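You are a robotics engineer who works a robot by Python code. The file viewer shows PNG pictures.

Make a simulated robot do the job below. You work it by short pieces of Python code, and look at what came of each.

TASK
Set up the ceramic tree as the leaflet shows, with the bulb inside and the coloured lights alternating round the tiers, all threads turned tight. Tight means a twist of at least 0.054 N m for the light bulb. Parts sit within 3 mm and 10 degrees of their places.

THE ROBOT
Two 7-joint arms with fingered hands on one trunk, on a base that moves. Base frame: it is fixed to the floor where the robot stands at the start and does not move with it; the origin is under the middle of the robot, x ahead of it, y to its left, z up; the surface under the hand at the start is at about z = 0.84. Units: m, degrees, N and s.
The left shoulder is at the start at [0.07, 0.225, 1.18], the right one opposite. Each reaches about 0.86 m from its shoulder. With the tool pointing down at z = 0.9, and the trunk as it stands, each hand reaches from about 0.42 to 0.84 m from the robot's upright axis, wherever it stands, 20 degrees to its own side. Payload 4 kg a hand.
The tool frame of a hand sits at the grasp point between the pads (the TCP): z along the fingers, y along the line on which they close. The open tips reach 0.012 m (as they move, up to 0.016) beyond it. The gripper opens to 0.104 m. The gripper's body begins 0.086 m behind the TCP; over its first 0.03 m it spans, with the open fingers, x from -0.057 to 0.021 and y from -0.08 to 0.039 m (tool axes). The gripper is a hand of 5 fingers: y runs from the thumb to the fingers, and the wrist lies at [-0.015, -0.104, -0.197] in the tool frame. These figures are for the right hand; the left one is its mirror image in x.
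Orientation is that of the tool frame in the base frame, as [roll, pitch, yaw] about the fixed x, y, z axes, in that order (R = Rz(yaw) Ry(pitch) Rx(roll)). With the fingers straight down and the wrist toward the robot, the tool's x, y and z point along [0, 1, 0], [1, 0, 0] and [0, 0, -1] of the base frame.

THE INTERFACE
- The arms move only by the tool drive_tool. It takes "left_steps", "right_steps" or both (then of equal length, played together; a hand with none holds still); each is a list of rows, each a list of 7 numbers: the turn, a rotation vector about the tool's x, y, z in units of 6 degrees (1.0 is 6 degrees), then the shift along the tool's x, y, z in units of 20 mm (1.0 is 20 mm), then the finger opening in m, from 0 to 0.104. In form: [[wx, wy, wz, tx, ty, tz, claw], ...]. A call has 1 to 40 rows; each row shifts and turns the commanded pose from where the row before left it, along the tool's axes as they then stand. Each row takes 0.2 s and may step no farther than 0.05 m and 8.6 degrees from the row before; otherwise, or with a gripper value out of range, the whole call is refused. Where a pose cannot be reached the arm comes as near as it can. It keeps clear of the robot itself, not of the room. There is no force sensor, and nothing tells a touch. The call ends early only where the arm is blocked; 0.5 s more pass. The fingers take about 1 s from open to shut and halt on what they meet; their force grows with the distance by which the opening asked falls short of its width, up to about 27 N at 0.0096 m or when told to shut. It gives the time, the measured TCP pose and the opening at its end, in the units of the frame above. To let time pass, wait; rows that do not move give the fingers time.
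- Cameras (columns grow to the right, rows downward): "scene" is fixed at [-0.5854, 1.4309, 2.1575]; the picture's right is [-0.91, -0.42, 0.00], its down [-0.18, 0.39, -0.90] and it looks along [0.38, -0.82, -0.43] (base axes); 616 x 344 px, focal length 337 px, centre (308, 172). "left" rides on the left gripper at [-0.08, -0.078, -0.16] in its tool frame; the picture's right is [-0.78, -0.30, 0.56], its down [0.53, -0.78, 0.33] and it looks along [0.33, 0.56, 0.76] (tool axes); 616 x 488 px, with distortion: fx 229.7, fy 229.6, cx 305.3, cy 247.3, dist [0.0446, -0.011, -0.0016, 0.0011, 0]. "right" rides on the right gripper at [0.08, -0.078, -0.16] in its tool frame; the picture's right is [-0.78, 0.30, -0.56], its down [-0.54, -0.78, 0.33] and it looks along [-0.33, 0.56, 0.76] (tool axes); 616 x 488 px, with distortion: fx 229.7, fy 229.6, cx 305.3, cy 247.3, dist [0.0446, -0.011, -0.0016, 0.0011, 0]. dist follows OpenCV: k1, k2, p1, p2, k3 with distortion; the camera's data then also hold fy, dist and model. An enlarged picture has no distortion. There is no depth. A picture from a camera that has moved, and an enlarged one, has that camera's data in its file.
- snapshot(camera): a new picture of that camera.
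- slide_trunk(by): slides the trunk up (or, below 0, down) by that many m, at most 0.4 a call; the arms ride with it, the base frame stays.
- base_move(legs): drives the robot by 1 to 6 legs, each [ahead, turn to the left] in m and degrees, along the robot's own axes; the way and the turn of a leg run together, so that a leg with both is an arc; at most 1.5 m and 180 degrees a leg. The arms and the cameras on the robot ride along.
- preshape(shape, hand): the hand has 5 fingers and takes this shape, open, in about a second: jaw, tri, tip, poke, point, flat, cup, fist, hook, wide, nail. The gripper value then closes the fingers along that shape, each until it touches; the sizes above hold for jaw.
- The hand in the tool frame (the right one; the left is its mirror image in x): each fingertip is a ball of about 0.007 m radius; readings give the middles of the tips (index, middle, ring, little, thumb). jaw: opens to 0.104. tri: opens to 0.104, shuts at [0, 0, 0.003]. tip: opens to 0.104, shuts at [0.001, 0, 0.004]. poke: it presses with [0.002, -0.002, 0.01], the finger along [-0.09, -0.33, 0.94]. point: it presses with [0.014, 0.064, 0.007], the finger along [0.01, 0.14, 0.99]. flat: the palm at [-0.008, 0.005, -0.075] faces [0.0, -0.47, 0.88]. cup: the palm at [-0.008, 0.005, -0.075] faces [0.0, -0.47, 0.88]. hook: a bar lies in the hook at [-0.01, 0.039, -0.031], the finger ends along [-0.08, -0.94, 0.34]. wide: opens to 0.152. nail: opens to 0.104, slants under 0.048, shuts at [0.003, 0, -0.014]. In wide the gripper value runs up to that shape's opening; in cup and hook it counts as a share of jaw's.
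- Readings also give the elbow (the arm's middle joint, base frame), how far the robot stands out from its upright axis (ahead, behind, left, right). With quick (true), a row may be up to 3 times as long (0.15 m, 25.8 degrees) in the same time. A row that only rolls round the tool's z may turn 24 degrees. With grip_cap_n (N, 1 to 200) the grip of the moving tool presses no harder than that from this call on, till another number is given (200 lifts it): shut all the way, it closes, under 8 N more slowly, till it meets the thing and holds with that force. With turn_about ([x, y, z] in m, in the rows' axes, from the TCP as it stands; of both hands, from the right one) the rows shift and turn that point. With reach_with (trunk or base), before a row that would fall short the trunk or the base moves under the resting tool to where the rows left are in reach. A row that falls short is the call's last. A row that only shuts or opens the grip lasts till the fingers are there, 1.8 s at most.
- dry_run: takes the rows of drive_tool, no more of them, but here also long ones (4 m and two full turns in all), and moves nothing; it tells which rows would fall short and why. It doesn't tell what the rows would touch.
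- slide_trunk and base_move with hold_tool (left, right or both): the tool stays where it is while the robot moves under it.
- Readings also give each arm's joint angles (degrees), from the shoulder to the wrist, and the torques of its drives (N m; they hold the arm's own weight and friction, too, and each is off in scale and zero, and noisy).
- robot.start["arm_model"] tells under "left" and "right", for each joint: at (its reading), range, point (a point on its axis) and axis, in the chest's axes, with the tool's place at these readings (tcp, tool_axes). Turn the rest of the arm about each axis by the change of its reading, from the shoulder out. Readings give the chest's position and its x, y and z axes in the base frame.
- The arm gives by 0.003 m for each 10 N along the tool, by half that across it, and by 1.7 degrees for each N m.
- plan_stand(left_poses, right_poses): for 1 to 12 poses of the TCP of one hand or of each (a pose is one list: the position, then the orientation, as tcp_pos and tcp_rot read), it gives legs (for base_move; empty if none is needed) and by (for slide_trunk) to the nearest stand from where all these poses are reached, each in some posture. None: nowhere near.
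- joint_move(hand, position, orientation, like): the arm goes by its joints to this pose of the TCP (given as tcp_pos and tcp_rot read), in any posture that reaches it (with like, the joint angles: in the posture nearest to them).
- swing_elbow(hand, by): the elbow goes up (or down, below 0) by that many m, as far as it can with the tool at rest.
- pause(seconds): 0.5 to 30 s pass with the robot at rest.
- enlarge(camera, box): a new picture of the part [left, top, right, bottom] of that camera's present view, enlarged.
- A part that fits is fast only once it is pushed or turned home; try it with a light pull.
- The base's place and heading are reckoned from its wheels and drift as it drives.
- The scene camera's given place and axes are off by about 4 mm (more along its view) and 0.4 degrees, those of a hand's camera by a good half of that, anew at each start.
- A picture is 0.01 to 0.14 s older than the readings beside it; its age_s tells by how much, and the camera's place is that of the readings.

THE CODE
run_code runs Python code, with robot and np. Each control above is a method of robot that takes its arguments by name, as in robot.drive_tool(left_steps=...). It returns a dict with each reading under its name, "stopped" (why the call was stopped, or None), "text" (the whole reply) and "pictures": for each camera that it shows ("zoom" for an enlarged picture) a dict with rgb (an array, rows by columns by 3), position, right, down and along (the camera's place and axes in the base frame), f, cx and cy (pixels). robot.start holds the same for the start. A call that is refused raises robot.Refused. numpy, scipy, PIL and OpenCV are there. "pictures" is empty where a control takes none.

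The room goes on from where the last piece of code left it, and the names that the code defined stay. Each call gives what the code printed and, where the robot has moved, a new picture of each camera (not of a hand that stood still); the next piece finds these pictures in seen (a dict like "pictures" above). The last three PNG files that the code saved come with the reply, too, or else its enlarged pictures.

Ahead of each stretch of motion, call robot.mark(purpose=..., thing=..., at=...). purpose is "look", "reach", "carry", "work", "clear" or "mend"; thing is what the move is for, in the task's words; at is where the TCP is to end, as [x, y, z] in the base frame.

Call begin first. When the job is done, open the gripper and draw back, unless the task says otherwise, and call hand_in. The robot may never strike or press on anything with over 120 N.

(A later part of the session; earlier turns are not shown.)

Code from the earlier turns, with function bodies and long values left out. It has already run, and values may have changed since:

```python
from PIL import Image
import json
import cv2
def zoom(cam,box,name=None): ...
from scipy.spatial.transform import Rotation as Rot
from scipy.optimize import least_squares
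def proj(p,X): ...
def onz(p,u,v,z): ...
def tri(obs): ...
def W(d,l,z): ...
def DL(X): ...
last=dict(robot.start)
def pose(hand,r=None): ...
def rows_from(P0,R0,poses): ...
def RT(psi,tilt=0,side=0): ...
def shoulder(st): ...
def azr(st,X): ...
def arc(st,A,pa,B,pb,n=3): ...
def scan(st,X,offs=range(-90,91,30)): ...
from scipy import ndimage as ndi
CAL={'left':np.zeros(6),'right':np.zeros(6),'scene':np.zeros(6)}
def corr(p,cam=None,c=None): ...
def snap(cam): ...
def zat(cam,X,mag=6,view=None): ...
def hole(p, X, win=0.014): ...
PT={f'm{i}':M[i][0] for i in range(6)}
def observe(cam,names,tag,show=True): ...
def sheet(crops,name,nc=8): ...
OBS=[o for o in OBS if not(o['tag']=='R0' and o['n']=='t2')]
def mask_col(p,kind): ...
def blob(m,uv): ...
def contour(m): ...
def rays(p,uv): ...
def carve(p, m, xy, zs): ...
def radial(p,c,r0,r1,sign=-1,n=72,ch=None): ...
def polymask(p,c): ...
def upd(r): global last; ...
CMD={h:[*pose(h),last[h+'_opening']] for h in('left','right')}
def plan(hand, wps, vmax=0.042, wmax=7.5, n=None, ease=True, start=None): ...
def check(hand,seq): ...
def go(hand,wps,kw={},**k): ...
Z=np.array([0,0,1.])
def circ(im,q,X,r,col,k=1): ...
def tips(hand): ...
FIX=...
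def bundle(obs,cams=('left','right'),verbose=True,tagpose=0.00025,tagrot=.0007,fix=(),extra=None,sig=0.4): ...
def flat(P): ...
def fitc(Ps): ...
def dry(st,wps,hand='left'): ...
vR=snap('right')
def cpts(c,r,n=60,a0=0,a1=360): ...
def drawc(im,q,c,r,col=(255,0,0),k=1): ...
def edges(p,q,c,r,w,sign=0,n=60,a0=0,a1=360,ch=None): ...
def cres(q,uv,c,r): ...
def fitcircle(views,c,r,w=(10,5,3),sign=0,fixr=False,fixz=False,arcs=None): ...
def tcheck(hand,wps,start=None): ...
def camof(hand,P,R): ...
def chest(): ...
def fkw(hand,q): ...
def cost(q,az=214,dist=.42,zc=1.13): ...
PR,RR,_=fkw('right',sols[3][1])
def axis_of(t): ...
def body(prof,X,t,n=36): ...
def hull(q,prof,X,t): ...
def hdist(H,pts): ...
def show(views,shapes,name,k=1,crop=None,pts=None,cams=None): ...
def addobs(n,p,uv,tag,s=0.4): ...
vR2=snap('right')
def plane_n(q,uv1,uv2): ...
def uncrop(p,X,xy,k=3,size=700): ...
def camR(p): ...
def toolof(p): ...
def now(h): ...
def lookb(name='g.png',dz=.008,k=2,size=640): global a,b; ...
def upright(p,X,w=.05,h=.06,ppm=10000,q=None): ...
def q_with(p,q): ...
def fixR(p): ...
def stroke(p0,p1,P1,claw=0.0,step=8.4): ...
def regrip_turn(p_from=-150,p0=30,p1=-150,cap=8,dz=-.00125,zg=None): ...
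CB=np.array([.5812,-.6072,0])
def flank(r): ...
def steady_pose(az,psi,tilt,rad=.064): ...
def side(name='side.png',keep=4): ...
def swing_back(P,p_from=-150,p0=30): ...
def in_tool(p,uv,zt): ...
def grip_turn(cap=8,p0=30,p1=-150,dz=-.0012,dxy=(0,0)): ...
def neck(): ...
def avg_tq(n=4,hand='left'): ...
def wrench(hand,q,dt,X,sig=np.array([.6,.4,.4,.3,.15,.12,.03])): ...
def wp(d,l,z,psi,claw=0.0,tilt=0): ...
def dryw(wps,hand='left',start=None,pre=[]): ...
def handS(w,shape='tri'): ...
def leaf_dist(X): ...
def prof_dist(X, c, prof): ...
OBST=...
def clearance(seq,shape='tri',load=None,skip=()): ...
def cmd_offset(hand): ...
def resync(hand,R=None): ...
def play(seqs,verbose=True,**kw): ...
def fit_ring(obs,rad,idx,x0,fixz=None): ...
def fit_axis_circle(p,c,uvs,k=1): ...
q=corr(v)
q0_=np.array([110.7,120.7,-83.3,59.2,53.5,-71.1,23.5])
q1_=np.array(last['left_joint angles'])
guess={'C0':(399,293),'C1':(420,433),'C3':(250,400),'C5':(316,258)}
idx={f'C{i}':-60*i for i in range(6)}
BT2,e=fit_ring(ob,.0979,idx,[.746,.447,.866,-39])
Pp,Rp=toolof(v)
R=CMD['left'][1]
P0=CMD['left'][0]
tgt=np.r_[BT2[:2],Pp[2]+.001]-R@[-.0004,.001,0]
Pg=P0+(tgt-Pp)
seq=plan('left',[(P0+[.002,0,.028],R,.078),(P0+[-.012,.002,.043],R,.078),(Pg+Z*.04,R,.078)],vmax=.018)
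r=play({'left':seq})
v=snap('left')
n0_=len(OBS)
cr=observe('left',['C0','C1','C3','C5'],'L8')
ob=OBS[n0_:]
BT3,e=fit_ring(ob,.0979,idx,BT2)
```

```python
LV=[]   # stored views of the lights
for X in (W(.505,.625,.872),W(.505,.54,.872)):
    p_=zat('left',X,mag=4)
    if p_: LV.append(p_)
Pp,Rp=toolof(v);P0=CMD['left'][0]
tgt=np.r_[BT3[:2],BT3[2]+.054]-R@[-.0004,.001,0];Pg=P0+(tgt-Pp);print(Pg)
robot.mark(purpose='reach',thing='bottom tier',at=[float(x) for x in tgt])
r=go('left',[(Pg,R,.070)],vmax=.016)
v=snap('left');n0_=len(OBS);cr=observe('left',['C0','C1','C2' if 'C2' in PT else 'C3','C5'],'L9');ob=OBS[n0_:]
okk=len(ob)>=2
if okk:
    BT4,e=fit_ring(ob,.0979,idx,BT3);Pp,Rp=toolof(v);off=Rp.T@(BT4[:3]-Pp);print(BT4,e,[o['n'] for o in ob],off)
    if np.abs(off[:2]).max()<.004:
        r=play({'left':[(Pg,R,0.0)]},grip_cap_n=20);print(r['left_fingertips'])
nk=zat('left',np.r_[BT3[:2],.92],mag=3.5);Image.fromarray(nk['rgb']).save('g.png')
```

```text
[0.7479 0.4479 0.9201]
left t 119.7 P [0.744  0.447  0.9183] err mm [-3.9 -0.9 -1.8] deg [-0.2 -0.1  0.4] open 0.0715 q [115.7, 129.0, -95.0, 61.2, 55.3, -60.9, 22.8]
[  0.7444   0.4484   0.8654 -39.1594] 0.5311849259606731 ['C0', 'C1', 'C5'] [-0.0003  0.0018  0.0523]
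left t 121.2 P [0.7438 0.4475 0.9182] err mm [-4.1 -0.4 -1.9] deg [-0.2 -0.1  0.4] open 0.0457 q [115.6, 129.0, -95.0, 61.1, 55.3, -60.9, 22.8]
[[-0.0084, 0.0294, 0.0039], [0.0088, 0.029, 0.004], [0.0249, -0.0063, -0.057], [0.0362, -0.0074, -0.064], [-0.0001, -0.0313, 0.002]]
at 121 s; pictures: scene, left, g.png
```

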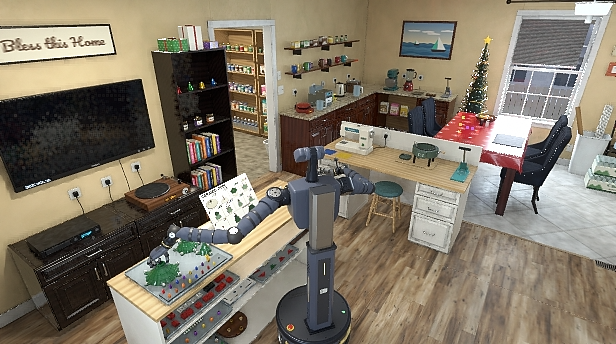

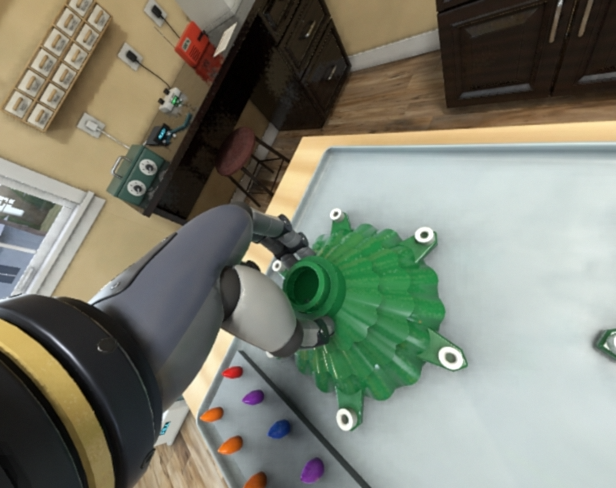

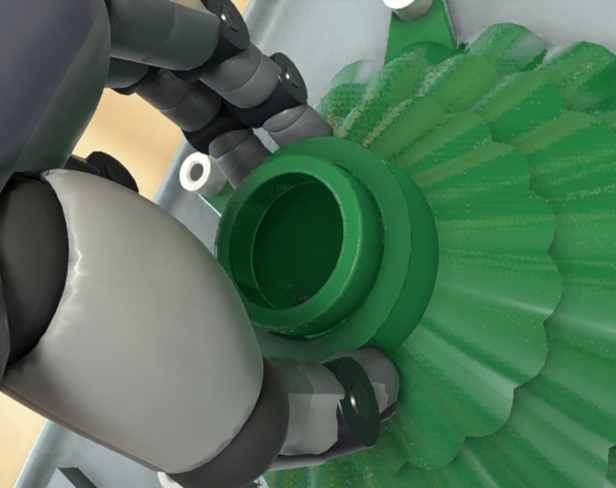

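```python
for X in (W(.505,.625,.872),W(.505,.54,.872)):
    p_=zat('left',X,mag=3.5)
    if p_: LV.append(p_)
robot.mark(purpose='carry',thing='bottom tier',at=[0.582,-0.607,0.95])
seq=[(Pg+Z*h,R,0.0) for h in (.004,.012,.026,.048,.075,.10,.118,.125)]
r=play({'left':seq});print(r['left_fingertips'])
def ring_pts(x,rad,angs):
    Rm=Rot.from_rotvec([x[4],x[5],0]).as_matrix();a=np.radians(x[3]+np.array(angs,float))
    return x[:3]+np.c_[rad*np.cos(a),rad*np.sin(a),0*a]@Rm.T
def see_ring(cams,x0,rad,n=6,name='obs.png',prior=None,win=.012,flatw=0):
    x0=np.r_[x0,0,0][:6];angs=[-360/n*i for i in range(n)];ob=[];crops=[]
    for cam in cams:
        view=snap(cam)
        for a_,X in zip(angs,ring_pts(x0,rad,angs)):
            p=zat(cam,X,6,view)
            if p is None: continue
            h=hole(p,X,win)
            if h is None: continue
            ob.append((p,a_,np.array(h[:2])))
            c=cv2.resize(cv2.getRectSubPix(p['rgb'],(100,100),(float(h[0]),float(h[1]))),(140,140));cv2.drawMarker(c,(70,70),(255,0,0),0,10);cv2.putText(c,f'{cam[0]} {x0[3]+a_:.0f}',(2,14),0,.5,(255,0,255));crops.append(c)
    if name: sheet(crops,name)
    def f(x): return np.r_[np.concatenate([proj(corr(p),ring_pts(x,rad,[a_])[0])-uv for p,a_,uv in ob]),x[4:]*flatw]
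    s=least_squares(f,x0,x_scale=[1e-3,1e-3,1e-3,1,.01,.01],loss='soft_l1')
    return s.x,np.abs(s.fun).max(),ob
x,e,ob=see_ring(['left'],np.r_[BT4[:2],BT4[2]+.125,BT4[3]],.0979)
Pp,Rp=toolof(ob[0][0]);print(x,np.degrees(x[4:]),e,len(ob),Rp.T@(x[:3]-Pp))
```

```text
left t 123.3 P [0.7435 0.4513 1.0439] err mm [-4.4  3.4 -1.2] deg [-0.3  0.   0.4] open 0.0423 q [104.0, 124.6, -74.0, 61.1, 56.7, -74.8, 19.3]
[[-0.0084, 0.0294, 0.0039], [0.0088, 0.029, 0.004], [0.0244, -0.0048, -0.0652], [0.0371, -0.0063, -0.071], [-0.0001, -0.0313, 0.002]]
[  0.7435   0.4478   0.9911 -38.8346  -0.0032   0.0039] [-0.1859  0.2258] 0.9340164974096297 5 [-0.0014  0.0001  0.0524]
at 123 s; pictures: scene, left, obs.png
```

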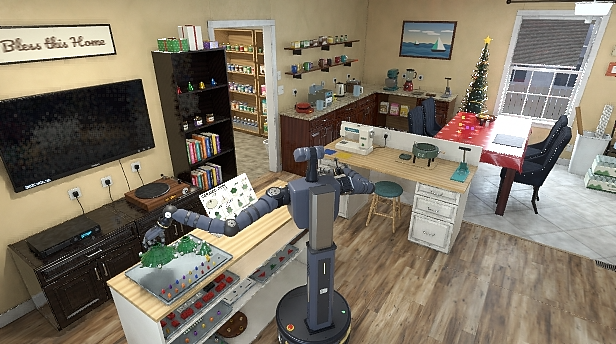

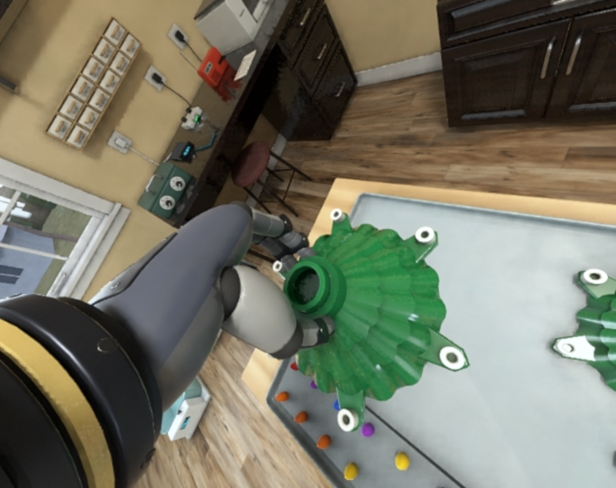

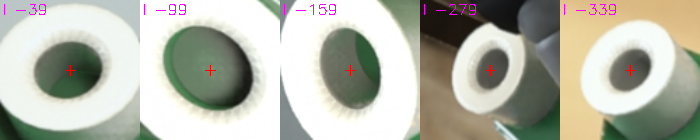

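```python
a_=np.radians(np.arange(0,360,20))
def tier_load(rad,zb): return np.vstack([np.c_[(rad-.008)*np.cos(a_),(rad-.008)*np.sin(a_),0*a_+zb-.008,0*a_+.01],np.c_[.5*rad*np.cos(a_),.5*rad*np.sin(a_),0*a_+zb-.008,0*a_+.008],[[0,0,zb-.008,.008]]])
OBST.pop('big')
OBST['mid']=(W(.753,.335,0),[(0,.932),(.026,.925),(.083,.868),(.083,.84)]);OBST['top']=(W(.622,.30,0),[(0,.933),(.012,.93),(.057,.868),(.057,.84)])
BIAS=np.array([-.002,.001,-.0015])   # actual minus commanded near the tree
Ph=CB+Z*1.028-BIAS
for dm,zc,pm in[(.61,1.09,-50),(.60,1.09,-55),(.60,1.07,-60)]:
    wl=[wp(.625,.36,zc-.015,12),wp(dm,.16,zc,pm+22),wp(dm,0,zc,pm),wp(dm+.005,-.22,zc-.01,-63),(Ph,RT(-68),0.0)]
    sl=plan('left',wl,vmax=.036,wmax=6.5);print(dm,zc,pm,len(sl),clearance(sl,load=(.054,tier_load(.11,.072))),check('left',sl)[:140])
pb=zat('right',CB+Z*.885,mag=3.5);show([pb],[(CB+Z*.84,.086),(CB+Z*.881,.036),(CB+Z*.887,.0197),(CB+Z*.8964,.0103)],'g.png',k=1.6)
```

```text
0.61 1.09 -50 33 {'leaf': (0.017, 25, 20), 'base': (0.021, 32, 55), 'mid': (0.072, 4, 27), 'top': (0.065, 5, 29)} every row is in reach
0.6 1.09 -55 34 {'leaf': (0.025, 26, 20), 'base': (0.021, 33, 55), 'mid': (0.071, 4, 27), 'top': (0.065, 4, 30)} every row is in reach
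0.6 1.07 -60 35 {'leaf': (0.017, 27, 20), 'base': (0.021, 34, 55), 'mid': (0.054, 5, 26), 'top': (0.047, 5, 29), 'star': (0.077, 4, 32)} every row is in reach
at 123 s; pictures: scene, g.png
```

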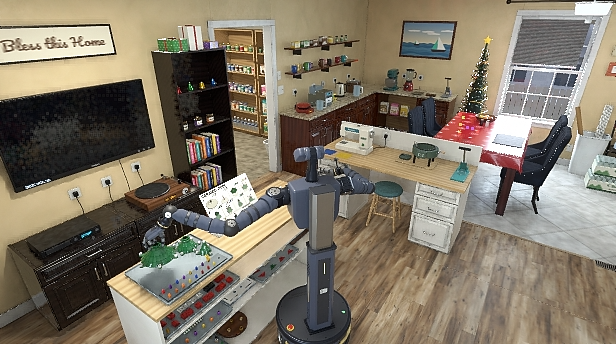

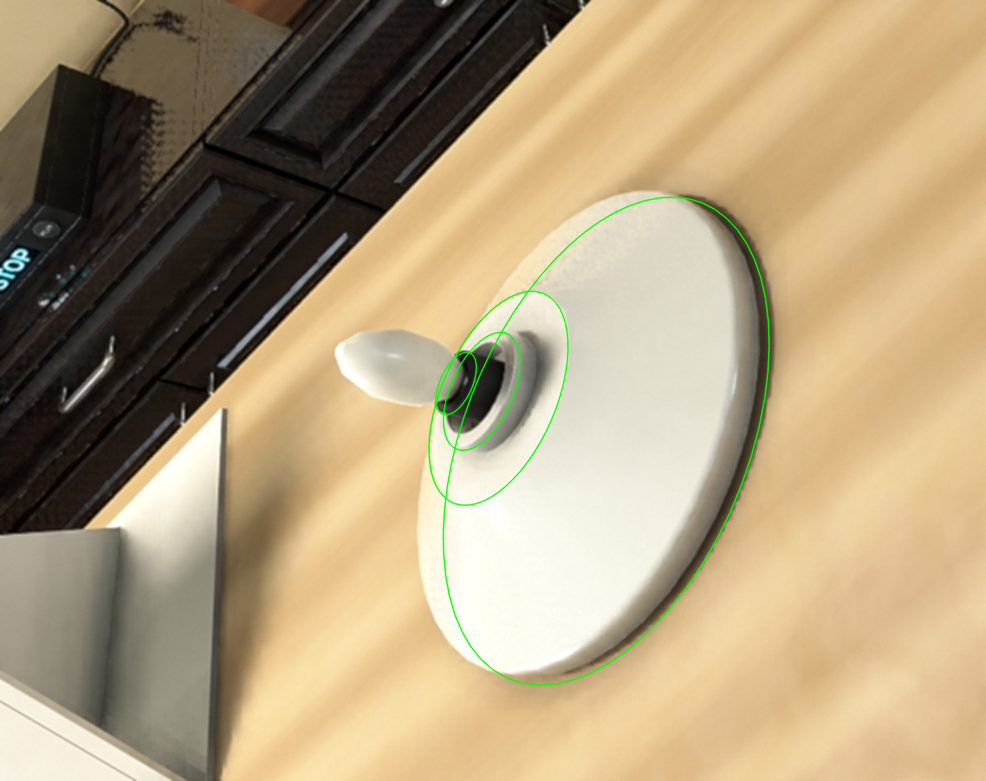

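```python
wl=[wp(.62,.36,1.08,12),wp(.60,.16,1.10,-33),wp(.60,0,1.10,-55),wp(.60,-.30,1.085,-64),(Ph,RT(-68),0.0)]
sl=plan('left',wl,vmax=.036,wmax=6.5);c_=check('left',sl);cl_=clearance(sl,load=(.054,tier_load(.11,.072)));print(len(sl),cl_,c_)
if c_=='every row is in reach' and cl_['leaf'][0]>.03:
    r=play({'left':sl});print(r['left_fingertips'],r['chest position'])
    Pp,Rp=now('left')
    x,e,ob=see_ring(['left'],np.r_[Pp+Rp@[-.0014,.0001,.0524],-38.8],.0979);print(x,np.degrees(x[4:]),e,len(ob),Rp.T@(x[:3]-Pp))
    pb=zat('right',CB+Z*.93,mag=2.5);Image.fromarray(cv2.resize(pb['rgb'],None,fx=1.6,fy=1.6,interpolation=cv2.INTER_CUBIC)).save('g.png')
```

```text
34 {'leaf': (0.048, 26, 20), 'base': (0.021, 33, 55), 'mid': (0.076, 4, 27), 'top': (0.069, 4, 29)} every row is in reach
left t 131.1 P [ 0.5841 -0.6083  1.029 ] err mm [ 0.9 -0.1 -0.5] deg [ 0.  -0.1  0.6] open 0.0417 q [94.8, 24.6, -89.6, 79.9, 77.6, -59.5, 27.7]
[[-0.0084, 0.0296, 0.0037], [0.0088, 0.0283, 0.0036], [0.025, -0.0038, -0.0651], [0.0371, -0.0063, -0.071], [0.0012, -0.0312, 0.0024]] [0.1022, -0.1701, 1.1824]
[  0.5835  -0.6085   0.9771 -39.0528   0.0084  -0.0104] [ 0.4826 -0.5984] 0.23762179399099637 4 [-0.0007 -0.0003  0.0525]
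at 131 s; pictures: scene, left, obs.png, g.png
```

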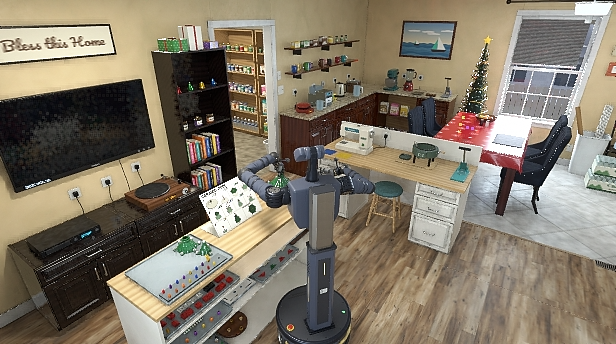

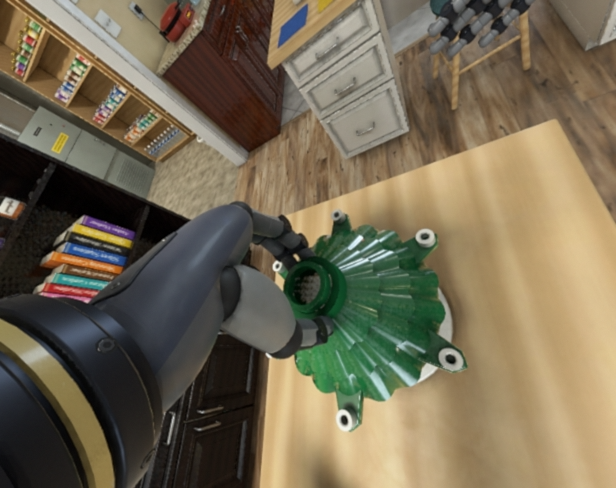

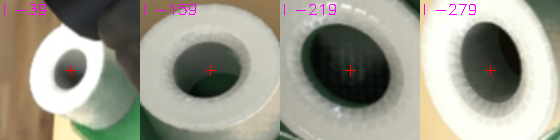

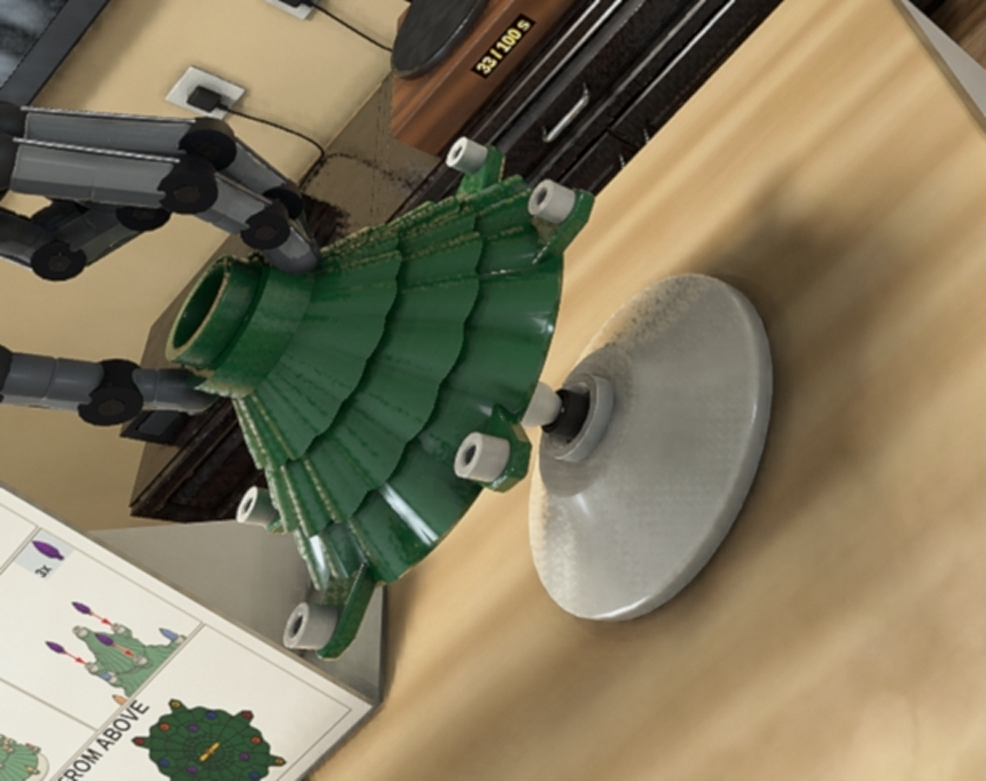

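```python
def shifted(p,dt):
    q=corr(p);q['position']=q['position']+dt;return q
def tie_right(x,rad,n=6,win=.012):
    _,_,ob=see_ring_obs(['right'],x,rad,n,win)
    f=lambda dt:np.r_[np.concatenate([proj(shifted(p,dt),ring_pts(x,rad,[a_])[0])-uv for p,a_,uv in ob]),dt/.004]
    s=least_squares(f,np.zeros(3),x_scale=1e-3,loss='soft_l1');return s.x,s.fun[:-3].round(1),[round(x[3]+o[1]) for o in ob]
def see_ring_obs(cams,x0,rad,n,win):
    x0=np.r_[x0,0,0][:6];angs=[-360/n*i for i in range(n)];ob=[]
    for cam in cams:
        view=snap(cam)
        for a_,X in zip(angs,ring_pts(x0,rad,angs)):
            p=zat(cam,X,6,view)
            h=None if p is None else hole(p,X,win)
            if h is not None: ob.append((p,a_,np.array(h[:2])))
    return None,None,ob
dt,res_,an=tie_right(x,.0979);print(dt,res_,an)
pb=zat('right',CB+Z*.87,mag=4.5);qb=shifted(pb,dt)
pl=zat('left',CB+[-.075,.03,.85],mag=5)
show([pb,pl],[(CB+Z*.84,.086),(CB+Z*.848,.086),(CB+Z*.887,.0197),(CB+Z*.8964,.0103)],'g.png',k=1.5,cams=[qb,corr(pl)])
```

```text
[-0.0007  0.      0.0057] [ 0.1 -0.1  0.5  1.7  0.3 -0.4 -4.4 -0.4] [-39, -99, -159, -279]
at 131 s; pictures: g.png
```

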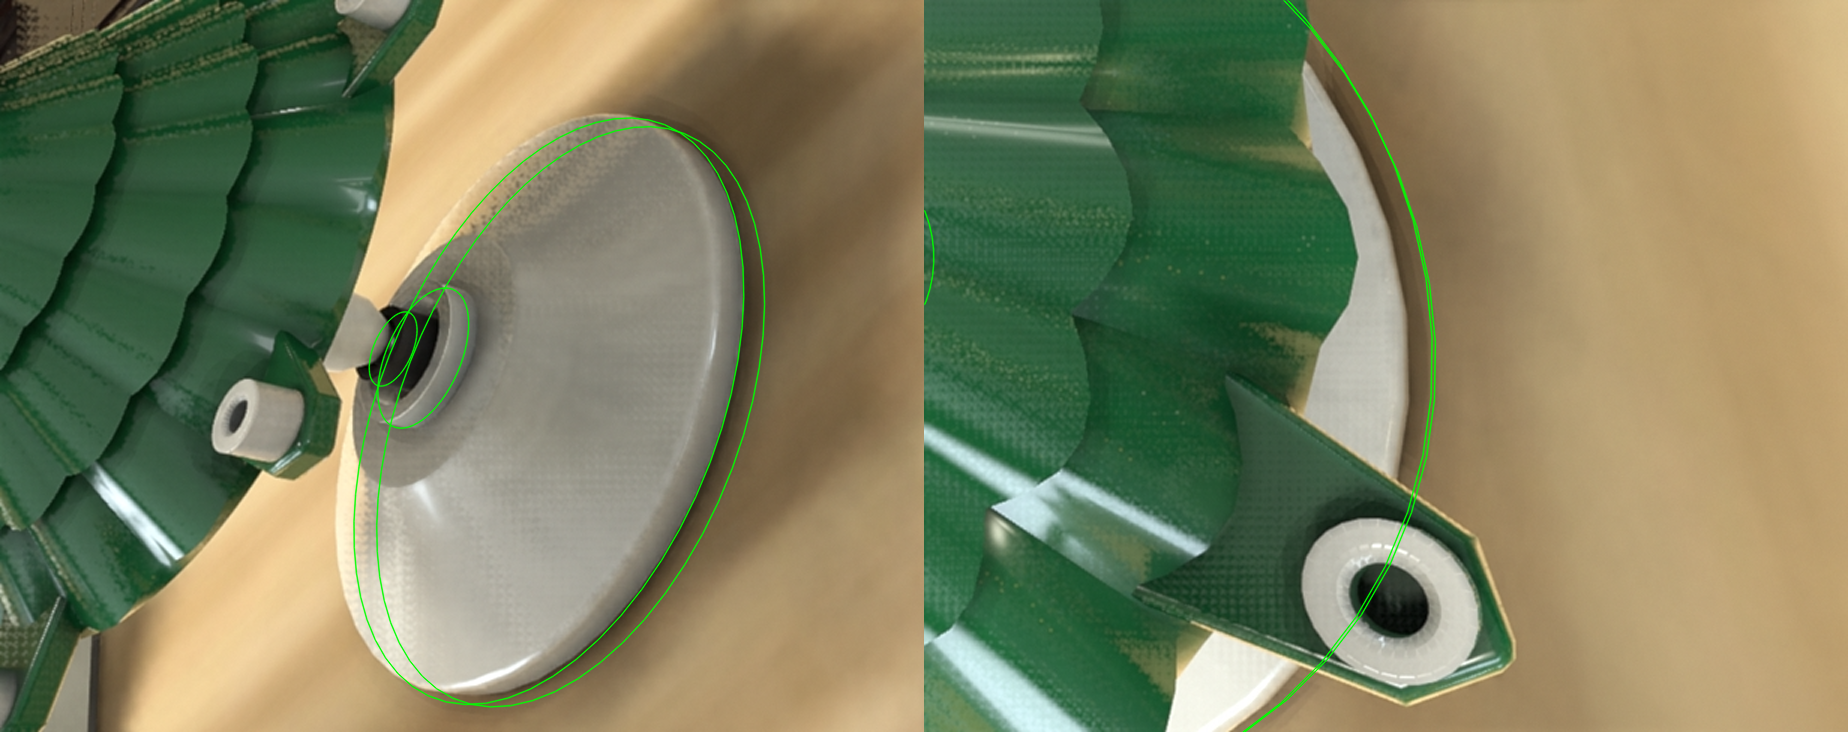

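```python
pb=zat('right',CB+Z*.955,mag=2.6);q=corr(pb);k=2
im=cv2.resize(pb['rgb'],None,fx=k,fy=k,interpolation=cv2.INTER_CUBIC)
for X in ring_pts(x,.0979,[-60*i for i in range(6)]): drawc(im,q,X+Z*.001,.0075,(255,0,0),k)
drawc(im,q,x[:3]+Z*.0656,.0195,(255,0,0),k);drawc(im,q,x[:3]+Z*.0566,.027,(255,0,0),k)
for t in tips('left')[[0,1,4]]: circ(im,q,t,.007,(0,255,255),k)
for z_,r_ in((.84,.086),(.887,.0197),(.8964,.0103)): drawc(im,q,CB+Z*z_,r_,(0,255,0),k)
Image.fromarray(im).save('g.png')
print(toolof(pb)[0],pose('right')[0],CMD['right'][0],CAL)
print(Rot.from_matrix(toolof(pb)[1]@RR.T).as_rotvec(degrees=True),Rot.from_matrix(pose('right')[1]@RR.T).as_rotvec(degrees=True))
```

```text
[ 0.353  -0.8001  0.9777] [ 0.353  -0.8007  0.9798] [ 0.3525 -0.8011  0.9792] {'left': array([-0.0005,  0.0012,  0.0011,  0.0012,  0.0012, -0.0009]), 'right': array([-0.0008, -0.0011, -0.0021, -0.0011, -0.0023, -0.0012]), 'scene': array([ 0.0004, -0.0006,  0.0009,  0.0013,  0.0072,  0.0015])}
[0.1695 0.1136 0.3648] [0.1875 0.0628 0.2072]
at 131 s; pictures: g.png
```

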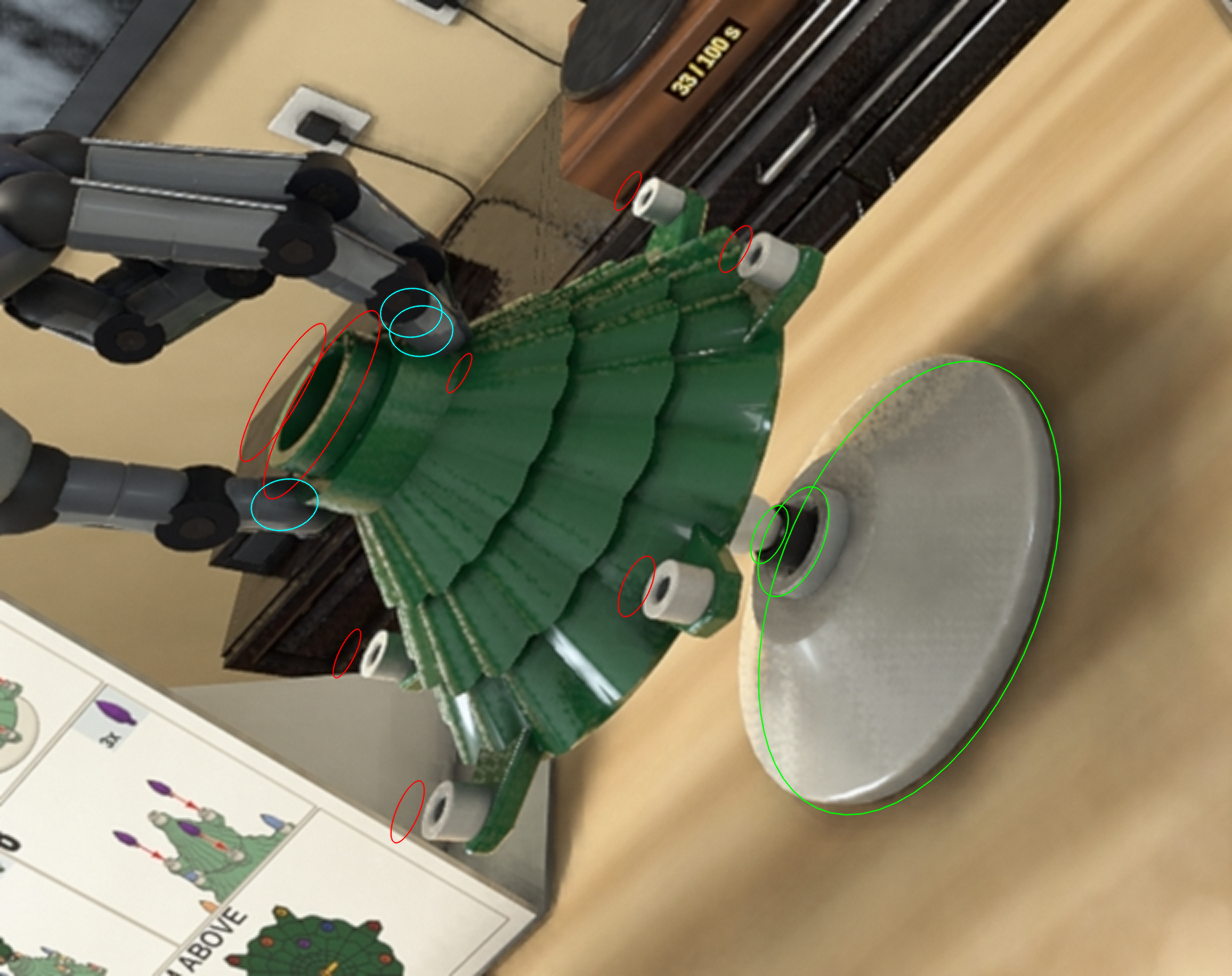

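```python
import os
ps=zoom('scene',[262,172,302,204]);ps['cam']='scene'
q=corr(ps);k=2;im=cv2.resize(ps['rgb'],None,fx=k,fy=k,interpolation=cv2.INTER_CUBIC)
Image.fromarray(im).save('g.png');print(ps['f'])
fl=sorted(os.listdir('.'));print(len(fl),[f for f in fl if 'zoom' not in f][-60:])
```

```text
3626.9
20 ['.link', '.mark', '.new', '.shown', 'above.png', 'bulb.png', 'flat.png', 'g.png', 'g2.png', 'lS.png', 'leaf.png', 'leaf2.png', 'm.png', 'now.json', 'obs.png', 'pics', 'printed.txt', 'side.png', 'sock.png', 'tips.png']
at 131 s; pictures: g.png
```

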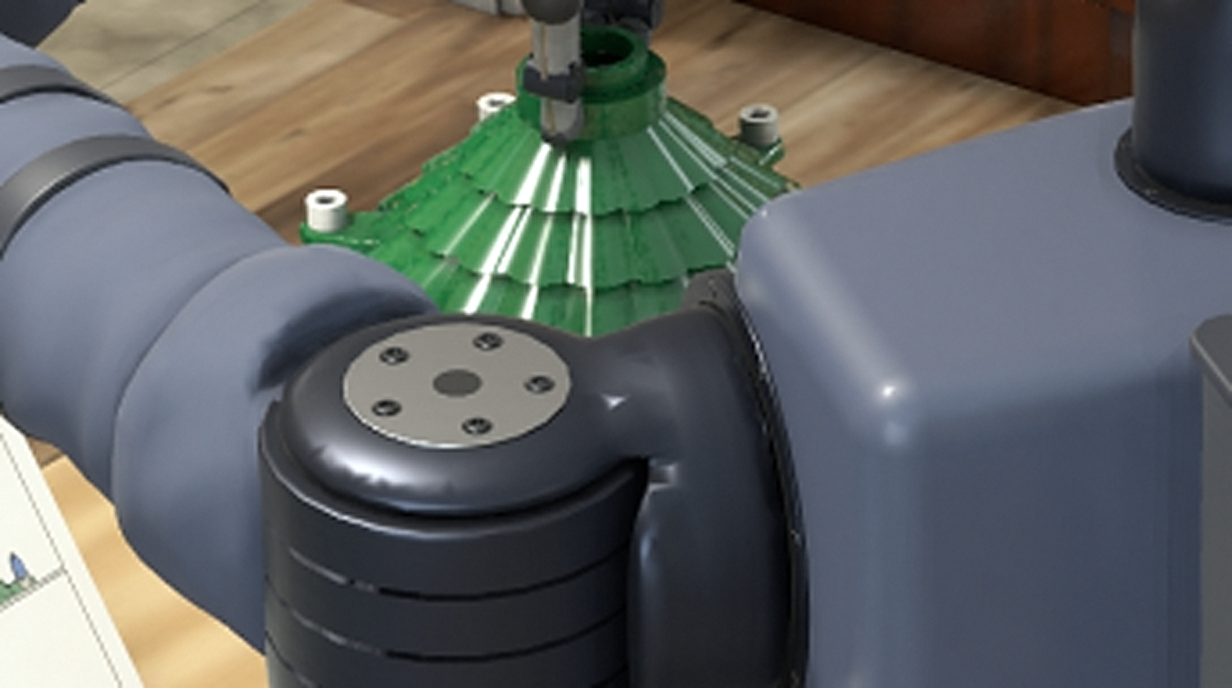

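```python
fl=sorted(os.listdir('pics'));print(len(fl),[f for f in fl if 'zoom' not in f and ('left' in f)][-40:])
im=Image.open('pics/'+[f for f in fl if 'left' in f][-1]);print(im.info)
```

```text
876 ['724_left.json', '724_left.png', '727_left.json', '727_left.png', '734_left.json', '734_left.png', '735_left.json', '735_left.png', '740_left.json', '740_left.png', '741_left.json', '741_left.png', '743_left.json', '743_left.png', '746_left.json', '746_left.png', '747_left.json', '747_left.png', '753_left.json', '753_left.png', '755_left.json', '755_left.png', '756_left.json', '756_left.png', '758_left.json', '758_left.png', '761_left.json', '761_left.png', '768_left.json', '768_left.png', '774_left.json', '774_left.png', '777_left.json', '777_left.png', '778_left.json', '778_left.png', '787_left.json', '787_left.png', '797_left.json', '797_left.png']
{}
at 131 s; pictures: none, as the robot has not moved
```

```python
print(open('pics/724_left.json').read())
def loadp(stem):
    d=json.load(open(f'pics/{stem}.json'));p={k:(np.array(v) if isinstance(v,list) else v) for k,v in d.items()};p['rgb']=np.array(Image.open(f'pics/{stem}.png').convert('RGB'));p['cam']=stem.split('_')[1];return p
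prev=None
for f in fl:
    if f.endswith('left.json'):
        d=json.load(open('pics/'+f))
        k=[k for k in d if 'pos' in k][0]
        if d[k]!=prev: print(f[:3],d[k],end=' | ')
        prev=d[k]
```

```text
{"position": [0.7986, 0.3287, 1.0811], "right": [0.311, -0.7729, -0.553], "down": [-0.9334, -0.1389, -0.3308], "along": [0.1789, 0.6191, -0.7647], "f": 229.7, "cx": 305.3, "cy": 247.3, "fy": 229.6, "dist": [0.0446, -0.011, -0.0016, 0.0011, 0], "model": "radial", "age_s": 0.104}
000 [0.4469, 0.2349, 1.3115] | 198 [0.4468, 0.2348, 1.3115] | 202 [0.5256, 0.0995, 1.1363] | 224 [0.521, 0.0982, 1.0799] | 240 [0.5214, 0.1006, 1.0434] | 244 [0.5205, 0.1001, 1.1801] | 457 [0.5396, -0.4683, 1.1794] | 488 [0.557, -0.7149, 1.1212] | 496 [0.5588, -0.7191, 1.0975] | 505 [0.5574, -0.7173, 1.0888] | 515 [0.5571, -0.7188, 1.0859] | 524 [0.6125, -0.499, 1.0828] | 536 [0.6113, -0.4981, 1.0802] | 542 [0.6113, -0.4982, 1.0803] | 560 [0.6115, -0.498, 1.0801] | 567 [0.6113, -0.498, 1.0801] | 574 [0.6114, -0.4988, 1.0798] | 585 [0.5556, -0.7159, 1.0817] | 596 [0.6083, -0.4968, 1.0803] | 609 [0.6091, -0.4986, 1.0778] | 618 [0.6108, -0.4954, 1.0774] | 627 [0.6092, -0.4964, 1.0764] | 643 [0.4813, -0.6557, 1.0762] | 654 [0.4899, -0.5369, 1.0751] | 672 [0.4929, -0.5364, 1.0756] | 694 [0.4831, -0.3726, 1.1781] | 702 [0.7794, 0.3156, 1.1714] | 715 [0.7986, 0.3287, 1.0811] | 734 [0.7415, 0.3387, 1.1201] | 746 [0.7406, 0.3369, 1.0784] | 753 [0.7406, 0.3374, 1.0782] | 761 [0.7407, 0.3383, 1.2041] | 777 [0.4886, -0.5513, 1.1897] |
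at 131 s; pictures: none, as the robot has not moved
```

```python
def hull_edges(p,q,H,w,sign=0,ch=None,step=6):
    g=cv2.GaussianBlur(p['rgb'][...,2].astype(np.float32) if ch is None else ch.astype(np.float32),(0,0),0.7)
    Hc=np.vstack([H,H[:1]]);s=np.r_[0,np.cumsum(np.linalg.norm(np.diff(Hc,axis=0),axis=1))]
    ss=np.arange(0,s[-1],step);f=lambda t:np.c_[np.interp(t%s[-1],s,Hc[:,0]),np.interp(t%s[-1],s,Hc[:,1])]
    A=f(ss);T=f(ss+2)-f(ss-2);N=np.c_[T[:,1],-T[:,0]];N/=np.linalg.norm(N,axis=1)[:,None];N*=np.sign(((A-H.mean(0))*N).sum(1))[:,None]
    ts=np.arange(-w,w+.01,.2);out=[]
    for a,nn in zip(A,N):
        xy=a+ts[:,None]*nn
        if xy.min()<1 or xy[:,0].max()>g.shape[1]-2 or xy[:,1].max()>g.shape[0]-2: continue
        v=np.gradient(ndi.map_coordinates(g,xy.T[::-1],order=1));v=np.abs(v) if sign==0 else v*sign;i=np.argmax(v)
        if 0<i<len(v)-1 and v[i]>1.5: out.append(xy[i])
    return np.array(out)
def fit_base(p,q=None,free_r=True,z0=.84,c=CB,ws=(5,3,2)):
    q=q or corr(p);x=np.array([c[0],c[1],.0855])
    pf=lambda r:[(0,r),(.008,r),(.0105,r-.002),(.041,.036)]
    for w in ws:
        E=hull_edges(p,q,hull(q,pf(x[2]),np.r_[x[:2],z0],[0,0]),w,-1)
        s=least_squares(lambda y:np.r_[hdist(hull(q,pf(y[2]),np.r_[y[:2],z0],[0,0]),E),(y[2]-.0855)*(0 if free_r else 1e5)],x,x_scale=1e-3,loss='cauchy',f_scale=.4,diff_step=1e-4);x=s.x
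    return x,len(E),np.median(np.abs(s.fun)).round(2)
for st_ in ['488_left','524_left','536_left','585_left','596_left','627_left','672_left','694_left']:
    p_=loadp(st_);print(st_,fit_base(p_,ws=(8,4,2)),np.degrees(np.arctan2(*(p_['position']-CB)[[1,0]])).round())
p_=loadp('777_left');print('now left',fit_base(pl,free_r=False,ws=(25,8,4)))
pb=zat('right',CB+Z*.87,mag=4.5)
print('now right',fit_base(pb,ws=(12,6,3)),'tied',fit_base(pb,shifted(pb,dt),ws=(20,8,3)))
```

```text
488_left (array([ 0.5885, -0.6064,  0.0869]), 69, np.float64(0.2)) -103.0
524_left (array([ 0.5862, -0.6135,  0.0866]), 72, np.float64(0.2)) 74.0
536_left (array([ 0.581 , -0.6101,  0.0869]), 72, np.float64(0.17)) 75.0
585_left (array([ 0.5844, -0.6066,  0.0863]), 63, np.float64(0.22)) -103.0
596_left (array([ 0.5812, -0.6091,  0.0868]), 72, np.float64(0.21)) 76.0
627_left (array([ 0.5821, -0.6093,  0.087 ]), 72, np.float64(0.21)) 76.0
672_left (array([ 0.5856, -0.6076,  0.0865]), 66, np.float64(0.21)) 141.0
694_left (array([ 0.5868, -0.6115,  0.0855]), 48, np.float64(0.3)) 113.0
now left (array([ 0.5848, -0.6062,  0.0855]), 67, np.float64(0.52))
now right (array([ 0.5834, -0.607 ,  0.0847]), 143, np.float64(0.24)) tied (array([ 0.5897, -0.6022,  0.0864]), 142, np.float64(0.24))
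at 131 s; pictures: 803_zoom.png
```

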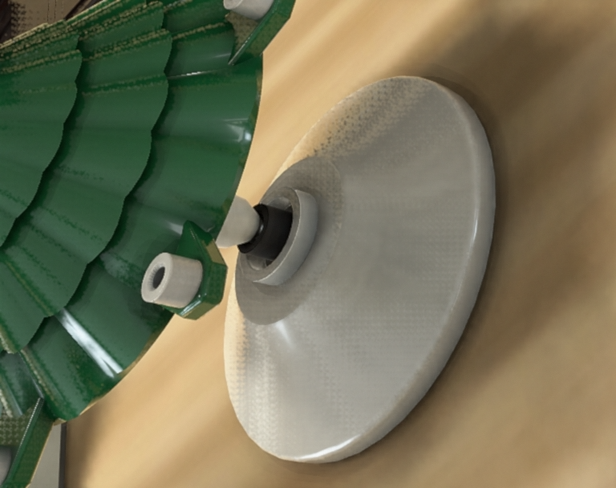

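```python
so_=[o for o in OBS if o['n']=='sock']
print('left only',tri([(corr(o['p']),*o['uv']) for o in so_ if o['p']['cam']=='left']),'right only',tri([(corr(o['p']),*o['uv']) for o in so_ if o['p']['cam']=='right']))
def fit_base_multi(ps,c=CB):
    x=np.array([c[0],c[1],.845,.0847]);pf=lambda r:[(0,r),(.008,r),(.0105,r-.002),(.041,.036)]
    for w in (7,4,2):
        E=[hull_edges(p,corr(p),hull(corr(p),pf(x[3]),x[:3],[0,0]),w,-1) for p in ps]
        s=least_squares(lambda y:np.concatenate([hdist(hull(corr(p),pf(y[3]),y[:3],[0,0]),e) for p,e in zip(ps,E)]),x,x_scale=1e-3,loss='cauchy',f_scale=1,diff_step=1e-4);x=s.x
    return x,np.median(np.abs(s.fun)).round(2)
for g in (['457_left','488_left','496_left','505_left','515_left'],['585_left','596_left','609_left','618_left','627_left','643_left','654_left','672_left'],['585_left','596_left','609_left','618_left','627_left','643_left','654_left','672_left','694_left']):
    print(fit_base_multi([loadp(s_) for s_ in g],c=CB if g[0][0]=='5' else np.array([.586,-.609])))
# size and height of the base in the right camera alone, two poses
print(fit_base_multi([vR,vR2],c=np.array([.586,-.609])))
```

```text
left only (array([ 0.5862, -0.6092,  0.9005]), [0.0008, 0.0008]) right only (array([ 0.587 , -0.6099,  0.8959]), [0.0001, 0.0001])
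(array([ 0.5859, -0.6099,  0.8461,  0.0843]), np.float64(0.39))
(array([ 0.5829, -0.6057,  0.847 ,  0.084 ]), np.float64(0.42))
(array([ 0.5829, -0.6056,  0.8471,  0.084 ]), np.float64(0.44))
(array([ 0.5883, -0.6103,  0.8419,  0.084 ]), np.float64(0.32))
at 131 s; pictures: none, as the robot has not moved
```

```python
pfb=[(0,.084),(.008,.084),(.0105,.082),(.041,.036)]
def base_point(p,c):
    q=corr(p);x=np.array([c[0],c[1],.847 if p['cam']=='left' else .842]);sc=p['f']/230
    for w in (6,3,2):
        E=hull_edges(p,q,hull(q,pfb,x,[0,0]),w*max(1,sc*.6),-1)
        s=least_squares(lambda y:np.r_[hdist(hull(q,pfb,y,[0,0]),E),(y[2]-x[2])/.01],x,x_scale=1e-3,loss='cauchy',f_scale=.4,diff_step=1e-4);x=s.x
    return x,proj(q,x)
OB2=[o for o in OBS if o['tag'] in('L0','L1','L2','L3','R0','L4','L5','R1','R2')]
def ob2(n,p,uv,tag,s): OB2.append(dict(n=n,p={k:v for k,v in p.items() if k!='rgb'},uv=np.array(uv,float),tag=tag,s=s))
PT['baseA']=np.array([.586,-.6095,.845]);PT['baseB']=np.array([.583,-.606,.845])
for s_,tag in [('457_left','L4'),('488_left','L5'),('496_left','A1'),('505_left','A2'),('515_left','A3')]:
    p_=loadp(s_)
    if s_=='457_left': continue
    X,uv=base_point(p_,PT['baseA']);ob2('baseA',p_,uv,tag,.4);print(s_,X)
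for p_,tag in((vR,'R1'),(vR2,'R2')):
    X,uv=base_point(p_,PT['baseA']);ob2('baseA',p_,uv,tag,.4);print(tag,X)
for s_ in ['585_left','596_left','609_left','618_left','627_left','643_left','654_left','672_left','694_left']:
    p_=loadp(s_);X,uv=base_point(p_,PT['baseB']);ob2('baseB',p_,uv,'B'+s_[:3],.4 if s_[:3]!='694' else 1);print(s_,X)
X,uv=base_point(pb,PT['baseB']);ob2('baseB',pb,uv,'R3',1.5);print('R3',X)
# tier in the hand, from both cameras
_,_,obl=see_ring_obs(['left'],x,.0979,6,.012);_,_,obr=see_ring_obs(['right'],x-[0,0,.005,0,0,0],.0979,6,.012)
for p_,a1,uv in obl+obr:
    n=f'H{int(-a1/60)}';PT[n]=ring_pts(x,.0979,[a1])[0];ob2(n,p_,uv,'L10' if p_['cam']=='left' else 'R3',.5 if p_['cam']=='left' else 1.2)
print([(o['n'],o['tag']) for o in OB2 if o['n'][0]=='H'])
ftL1=np.array([[-0.0079,0.0284,0.0037],[0.0094,0.0306,0.0038],[-0.0001,-0.0315,0.0032]]);ftL1=np.array([[-.0087,.0298,.0038],[.009,.0304,.0038],[0,-.0308,.0027]])
for o,t in zip(FIX,ftL1): Pp,Rp=toolof(o['p']);o['X']=Pp+Rp@t
s=bundle(OB2,tagpose=.0007,tagrot=.0015,fix=FIX,extra=flat)
print({k:PT[k] for k in('baseA','baseB','sock','m0','ta')})
```

```text
488_left [ 0.5874 -0.6099  0.8489]
496_left [ 0.5857 -0.6105  0.8468]
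505_left [ 0.5856 -0.6097  0.8469]
515_left [ 0.5852 -0.6113  0.8467]
R1 [ 0.5889 -0.6106  0.8412]
R2 [ 0.5862 -0.611   0.843 ]
585_left [ 0.5836 -0.6096  0.8465]
596_left [ 0.5822 -0.6055  0.8475]
609_left [ 0.5836 -0.607   0.8465]
618_left [ 0.5837 -0.6041  0.8469]
627_left [ 0.583  -0.6055  0.8477]
643_left [ 0.5829 -0.6054  0.8473]
654_left [ 0.583  -0.6059  0.8464]
672_left [ 0.5829 -0.6055  0.8466]
694_left [ 0.5852 -0.6088  0.8448]
R3 [ 0.5808 -0.6087  0.8421]
[('H0', 'L10'), ('H2', 'L10'), ('H3', 'L10'), ('H4', 'L10'), ('H0', 'R3'), ('H1', 'R3'), ('H2', 'R3'), ('H4', 'R3')]
left mm [0.71 1.54 2.8 ] +- [0.55 0.48 0.9 ] deg [0.036 0.066 0.024] +- [0.089 0.077 0.088]
right mm [-1.3  -1.53 -3.11] +- [0.98 0.81 1.06] deg [-0.121 -0.132 -0.048] +- [0.086 0.095 0.11 ]
cost 69.4 rms 0.39 bad [('baseA', 'R1', array([2.3, 2.1]))] fix [ 0.5 -0.2 -0.  -0.1 -1.6 -0.3]
   A1 [-0.27 -0.31  0.13  0.02 -0.02  0.  ]
   A2 [ 0.18 -0.34  0.05  0.02  0.01 -0.01]
   A3 [-0.68 -0.58  0.26  0.04 -0.05  0.  ]
   B585 [-1.31  0.3   0.14 -0.02 -0.08  0.02]
   B596 [-0.06  0.85 -0.18 -0.06 -0.    0.01]
   B609 [ 0.61 -0.06 -0.1   0.    0.04 -0.01]
   B618 [-0.85 -0.12  0.17  0.01 -0.05  0.01]
   B627 [ 0.09  0.39 -0.11 -0.03  0.01  0.  ]
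   B643 [ 0.93 -0.41 -0.05  0.03  0.06 -0.02]
   B654 [ 0.13 -0.18  0.03  0.01  0.01 -0.  ]
   B672 [ 0.06 -0.32  0.07  0.02  0.   -0.  ]
   B694 [ 0.14  0.26  0.02 -0.03  0.01  0.01]
   L0 [ 0.34  0.41 -0.68 -0.04  0.07 -0.  ]
   L1 [ 0.04 -0.93  0.32  0.1  -0.06  0.02]
   L10 [ 0.27  0.23  0.29 -0.02  0.03 -0.01]
   L2 [ 0.61 -0.01 -0.4  -0.01  0.01 -0.05]
   L3 [-0.21  0.39  0.42 -0.    0.04  0.03]
   L4 [-0.17 -0.1   0.16  0.   -0.02 -0.01]
   L5 [ 0.61  1.1  -0.25 -0.06  0.03  0.  ]
   R0 [-0.21 -0.42 -0.18 -0.01 -0.04 -0.  ]
   R1 [ 0.39  0.3   0.22 -0.05  0.08 -0.02]
   R2 [-0.02  0.12 -0.1  -0.01 -0.   -0.01]
   R3 [-0.38 -0.25 -0.39  0.04 -0.07  0.03]
{'baseA': array([ 0.5864, -0.6094,  0.8429]), 'baseB': array([ 0.5833, -0.6066,  0.8425]), 'sock': array([ 0.5859, -0.6096,  0.8972]), 'm0': array([0.7235, 0.2147, 0.8626]), 'ta': array([0.6622, 0.19  , 0.9285])}
at 131 s; pictures: 815_zoom.png, 816_zoom.png, 817_zoom.png
```

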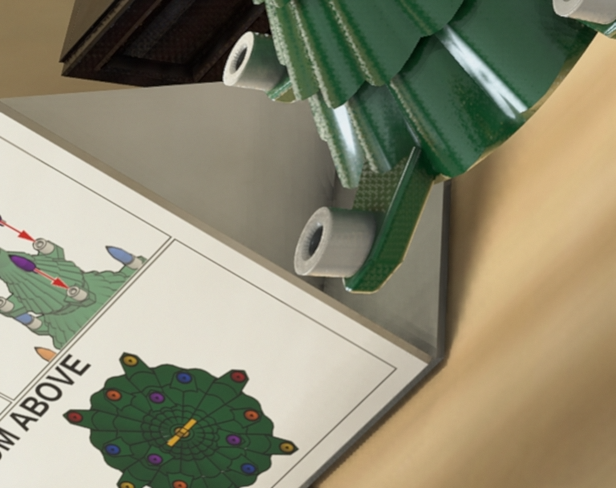

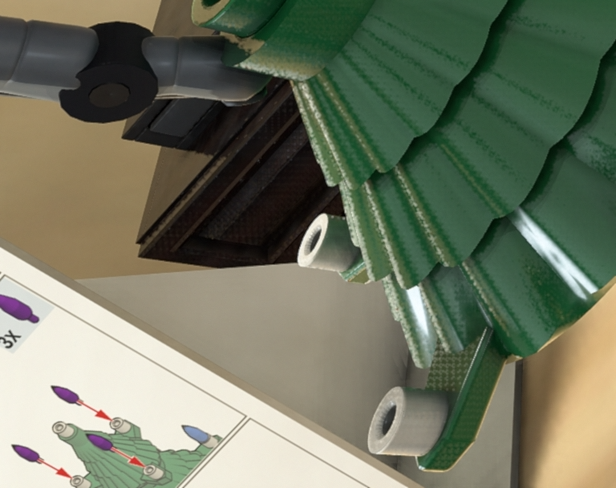

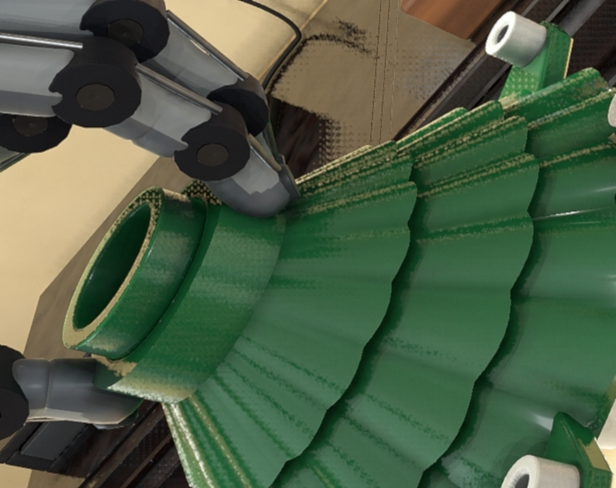

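```python
def fit_obs(ob,x0,rad,flatw=0):
    f=lambda x:np.r_[np.concatenate([proj(corr(p),ring_pts(x,rad,[a_])[0])-uv for p,a_,uv in ob]),x[4:]*flatw]
    s=least_squares(f,x0,x_scale=[1e-3,1e-3,1e-3,1,.01,.01],loss='soft_l1');return s.x,np.abs(s.fun).max()
x,e=fit_obs(obl,x,.0979);Pp,Rp=toolof(obl[0][0]);print(x,e,Rp.T@(x[:3]-Pp),Pp)
print('right alone',fit_obs(obr,x,.0979,300))
def base_xy(p,q,z=.8425,ws=(8,4,2)):
    y=CB[:2].copy()
    for w in ws:
        E=hull_edges(p,q,hull(q,pfb,np.r_[y,z],[0,0]),w,-1)
        y=least_squares(lambda y:np.r_[hdist(hull(q,pfb,np.r_[y,z],[0,0]),E),(y-PT['baseB'][:2])/.003],y,x_scale=1e-3,loss='cauchy',f_scale=.4,diff_step=1e-4).x
    return y
f=lambda dt:np.r_[np.concatenate([proj(shifted(p,dt),ring_pts(x,.0979,[a_])[0])-uv for p,a_,uv in obr]),dt/.002]
dt=least_squares(f,np.zeros(3),x_scale=1e-3,loss='soft_l1').x;print('tie',dt)
p_=loadp('694_left');print('694',base_xy(p_,corr(p_)),'right',base_xy(pb,corr(pb)),'tied',base_xy(pb,shifted(pb,dt),ws=(15,6,3)),'left arc',base_xy(pl,corr(pl),ws=(15,8,3)))
```

```text
[  0.5835  -0.6087   0.975  -39.0994   0.0089  -0.0113] 0.1999261797621159 [-0.0008 -0.0001  0.0546] [ 0.5843 -0.6087  1.0296]
right alone (array([  0.5831,  -0.6089,   0.9725, -39.0833,   0.0013,  -0.0066]), np.float64(1.9682336223899497))
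tie [-0.0003 -0.0003  0.0024]
694 [ 0.5852 -0.6083] right [ 0.581 -0.608] tied [ 0.5827 -0.6063] left arc [ 0.5832 -0.6053]
at 131 s; pictures: none, as the robot has not moved
```

```python
CB=np.array([.5831,-.6062,0]);R=CMD['left'][1]
P1=CMD['left'][0]+[-.0004,.0025,0]
r=go('left',[(P1-Z*.015,R,0.0),(P1-Z*.062,R,0.0)],vmax=.014)
def tier_now(x0,rad,n=6,cams=('left',),flatw=0):
    _,_,ob=see_ring_obs(cams,x0,rad,n,.012);xx,e=fit_obs(ob,np.r_[x0,0,0][:6],rad,flatw);return xx,e,ob
Pp,Rp=now('left');x,e,obl=tier_now(np.r_[Pp+Rp@[-.0008,-.0001,.0546],-39.1],.0979);print(x,e,len(obl),Rp.T@(x[:3]-Pp),Pp)
xr,e,obr=tier_now(x-[0,0,.002,0,0,0],.0979,cams=('right',),flatw=300);print(xr,e,len(obr))
pb=zat('right',CB+Z*.885,mag=3.5);dt=x[:3]-xr[:3];print(dt,base_xy(pb,shifted(pb,dt),ws=(8,4,2)))
show([pb],[(CB+Z*.8425,.084)],'g.png',k=1.6,cams=[shifted(pb,dt)]);print(r['left_joint torques'])
```

```text
left t 133.0 P [ 0.5837 -0.6071  0.9678] err mm [ 0.9 -1.4  0.3] deg [0.1 0.1 0.3] open 0.0417 q [90.0, 25.1, -92.5, 80.9, 73.2, -54.2, 29.5]
[  0.5814  -0.6055   0.9141 -39.7317   0.0059  -0.0038] 1.5642795599709416 5 [-0.001  -0.0001  0.0546] [ 0.5825 -0.6055  0.9687]
[  0.5821  -0.6061   0.9115 -39.5837   0.0017  -0.0031] 0.9311287204956749 5
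[-0.0007  0.0006  0.0025] [ 0.5825 -0.6056]
[18.7, 0.01, 9.96, -1.65, -0.54, 0.96, 0.13]
at 133 s; pictures: scene, left, g.png
```

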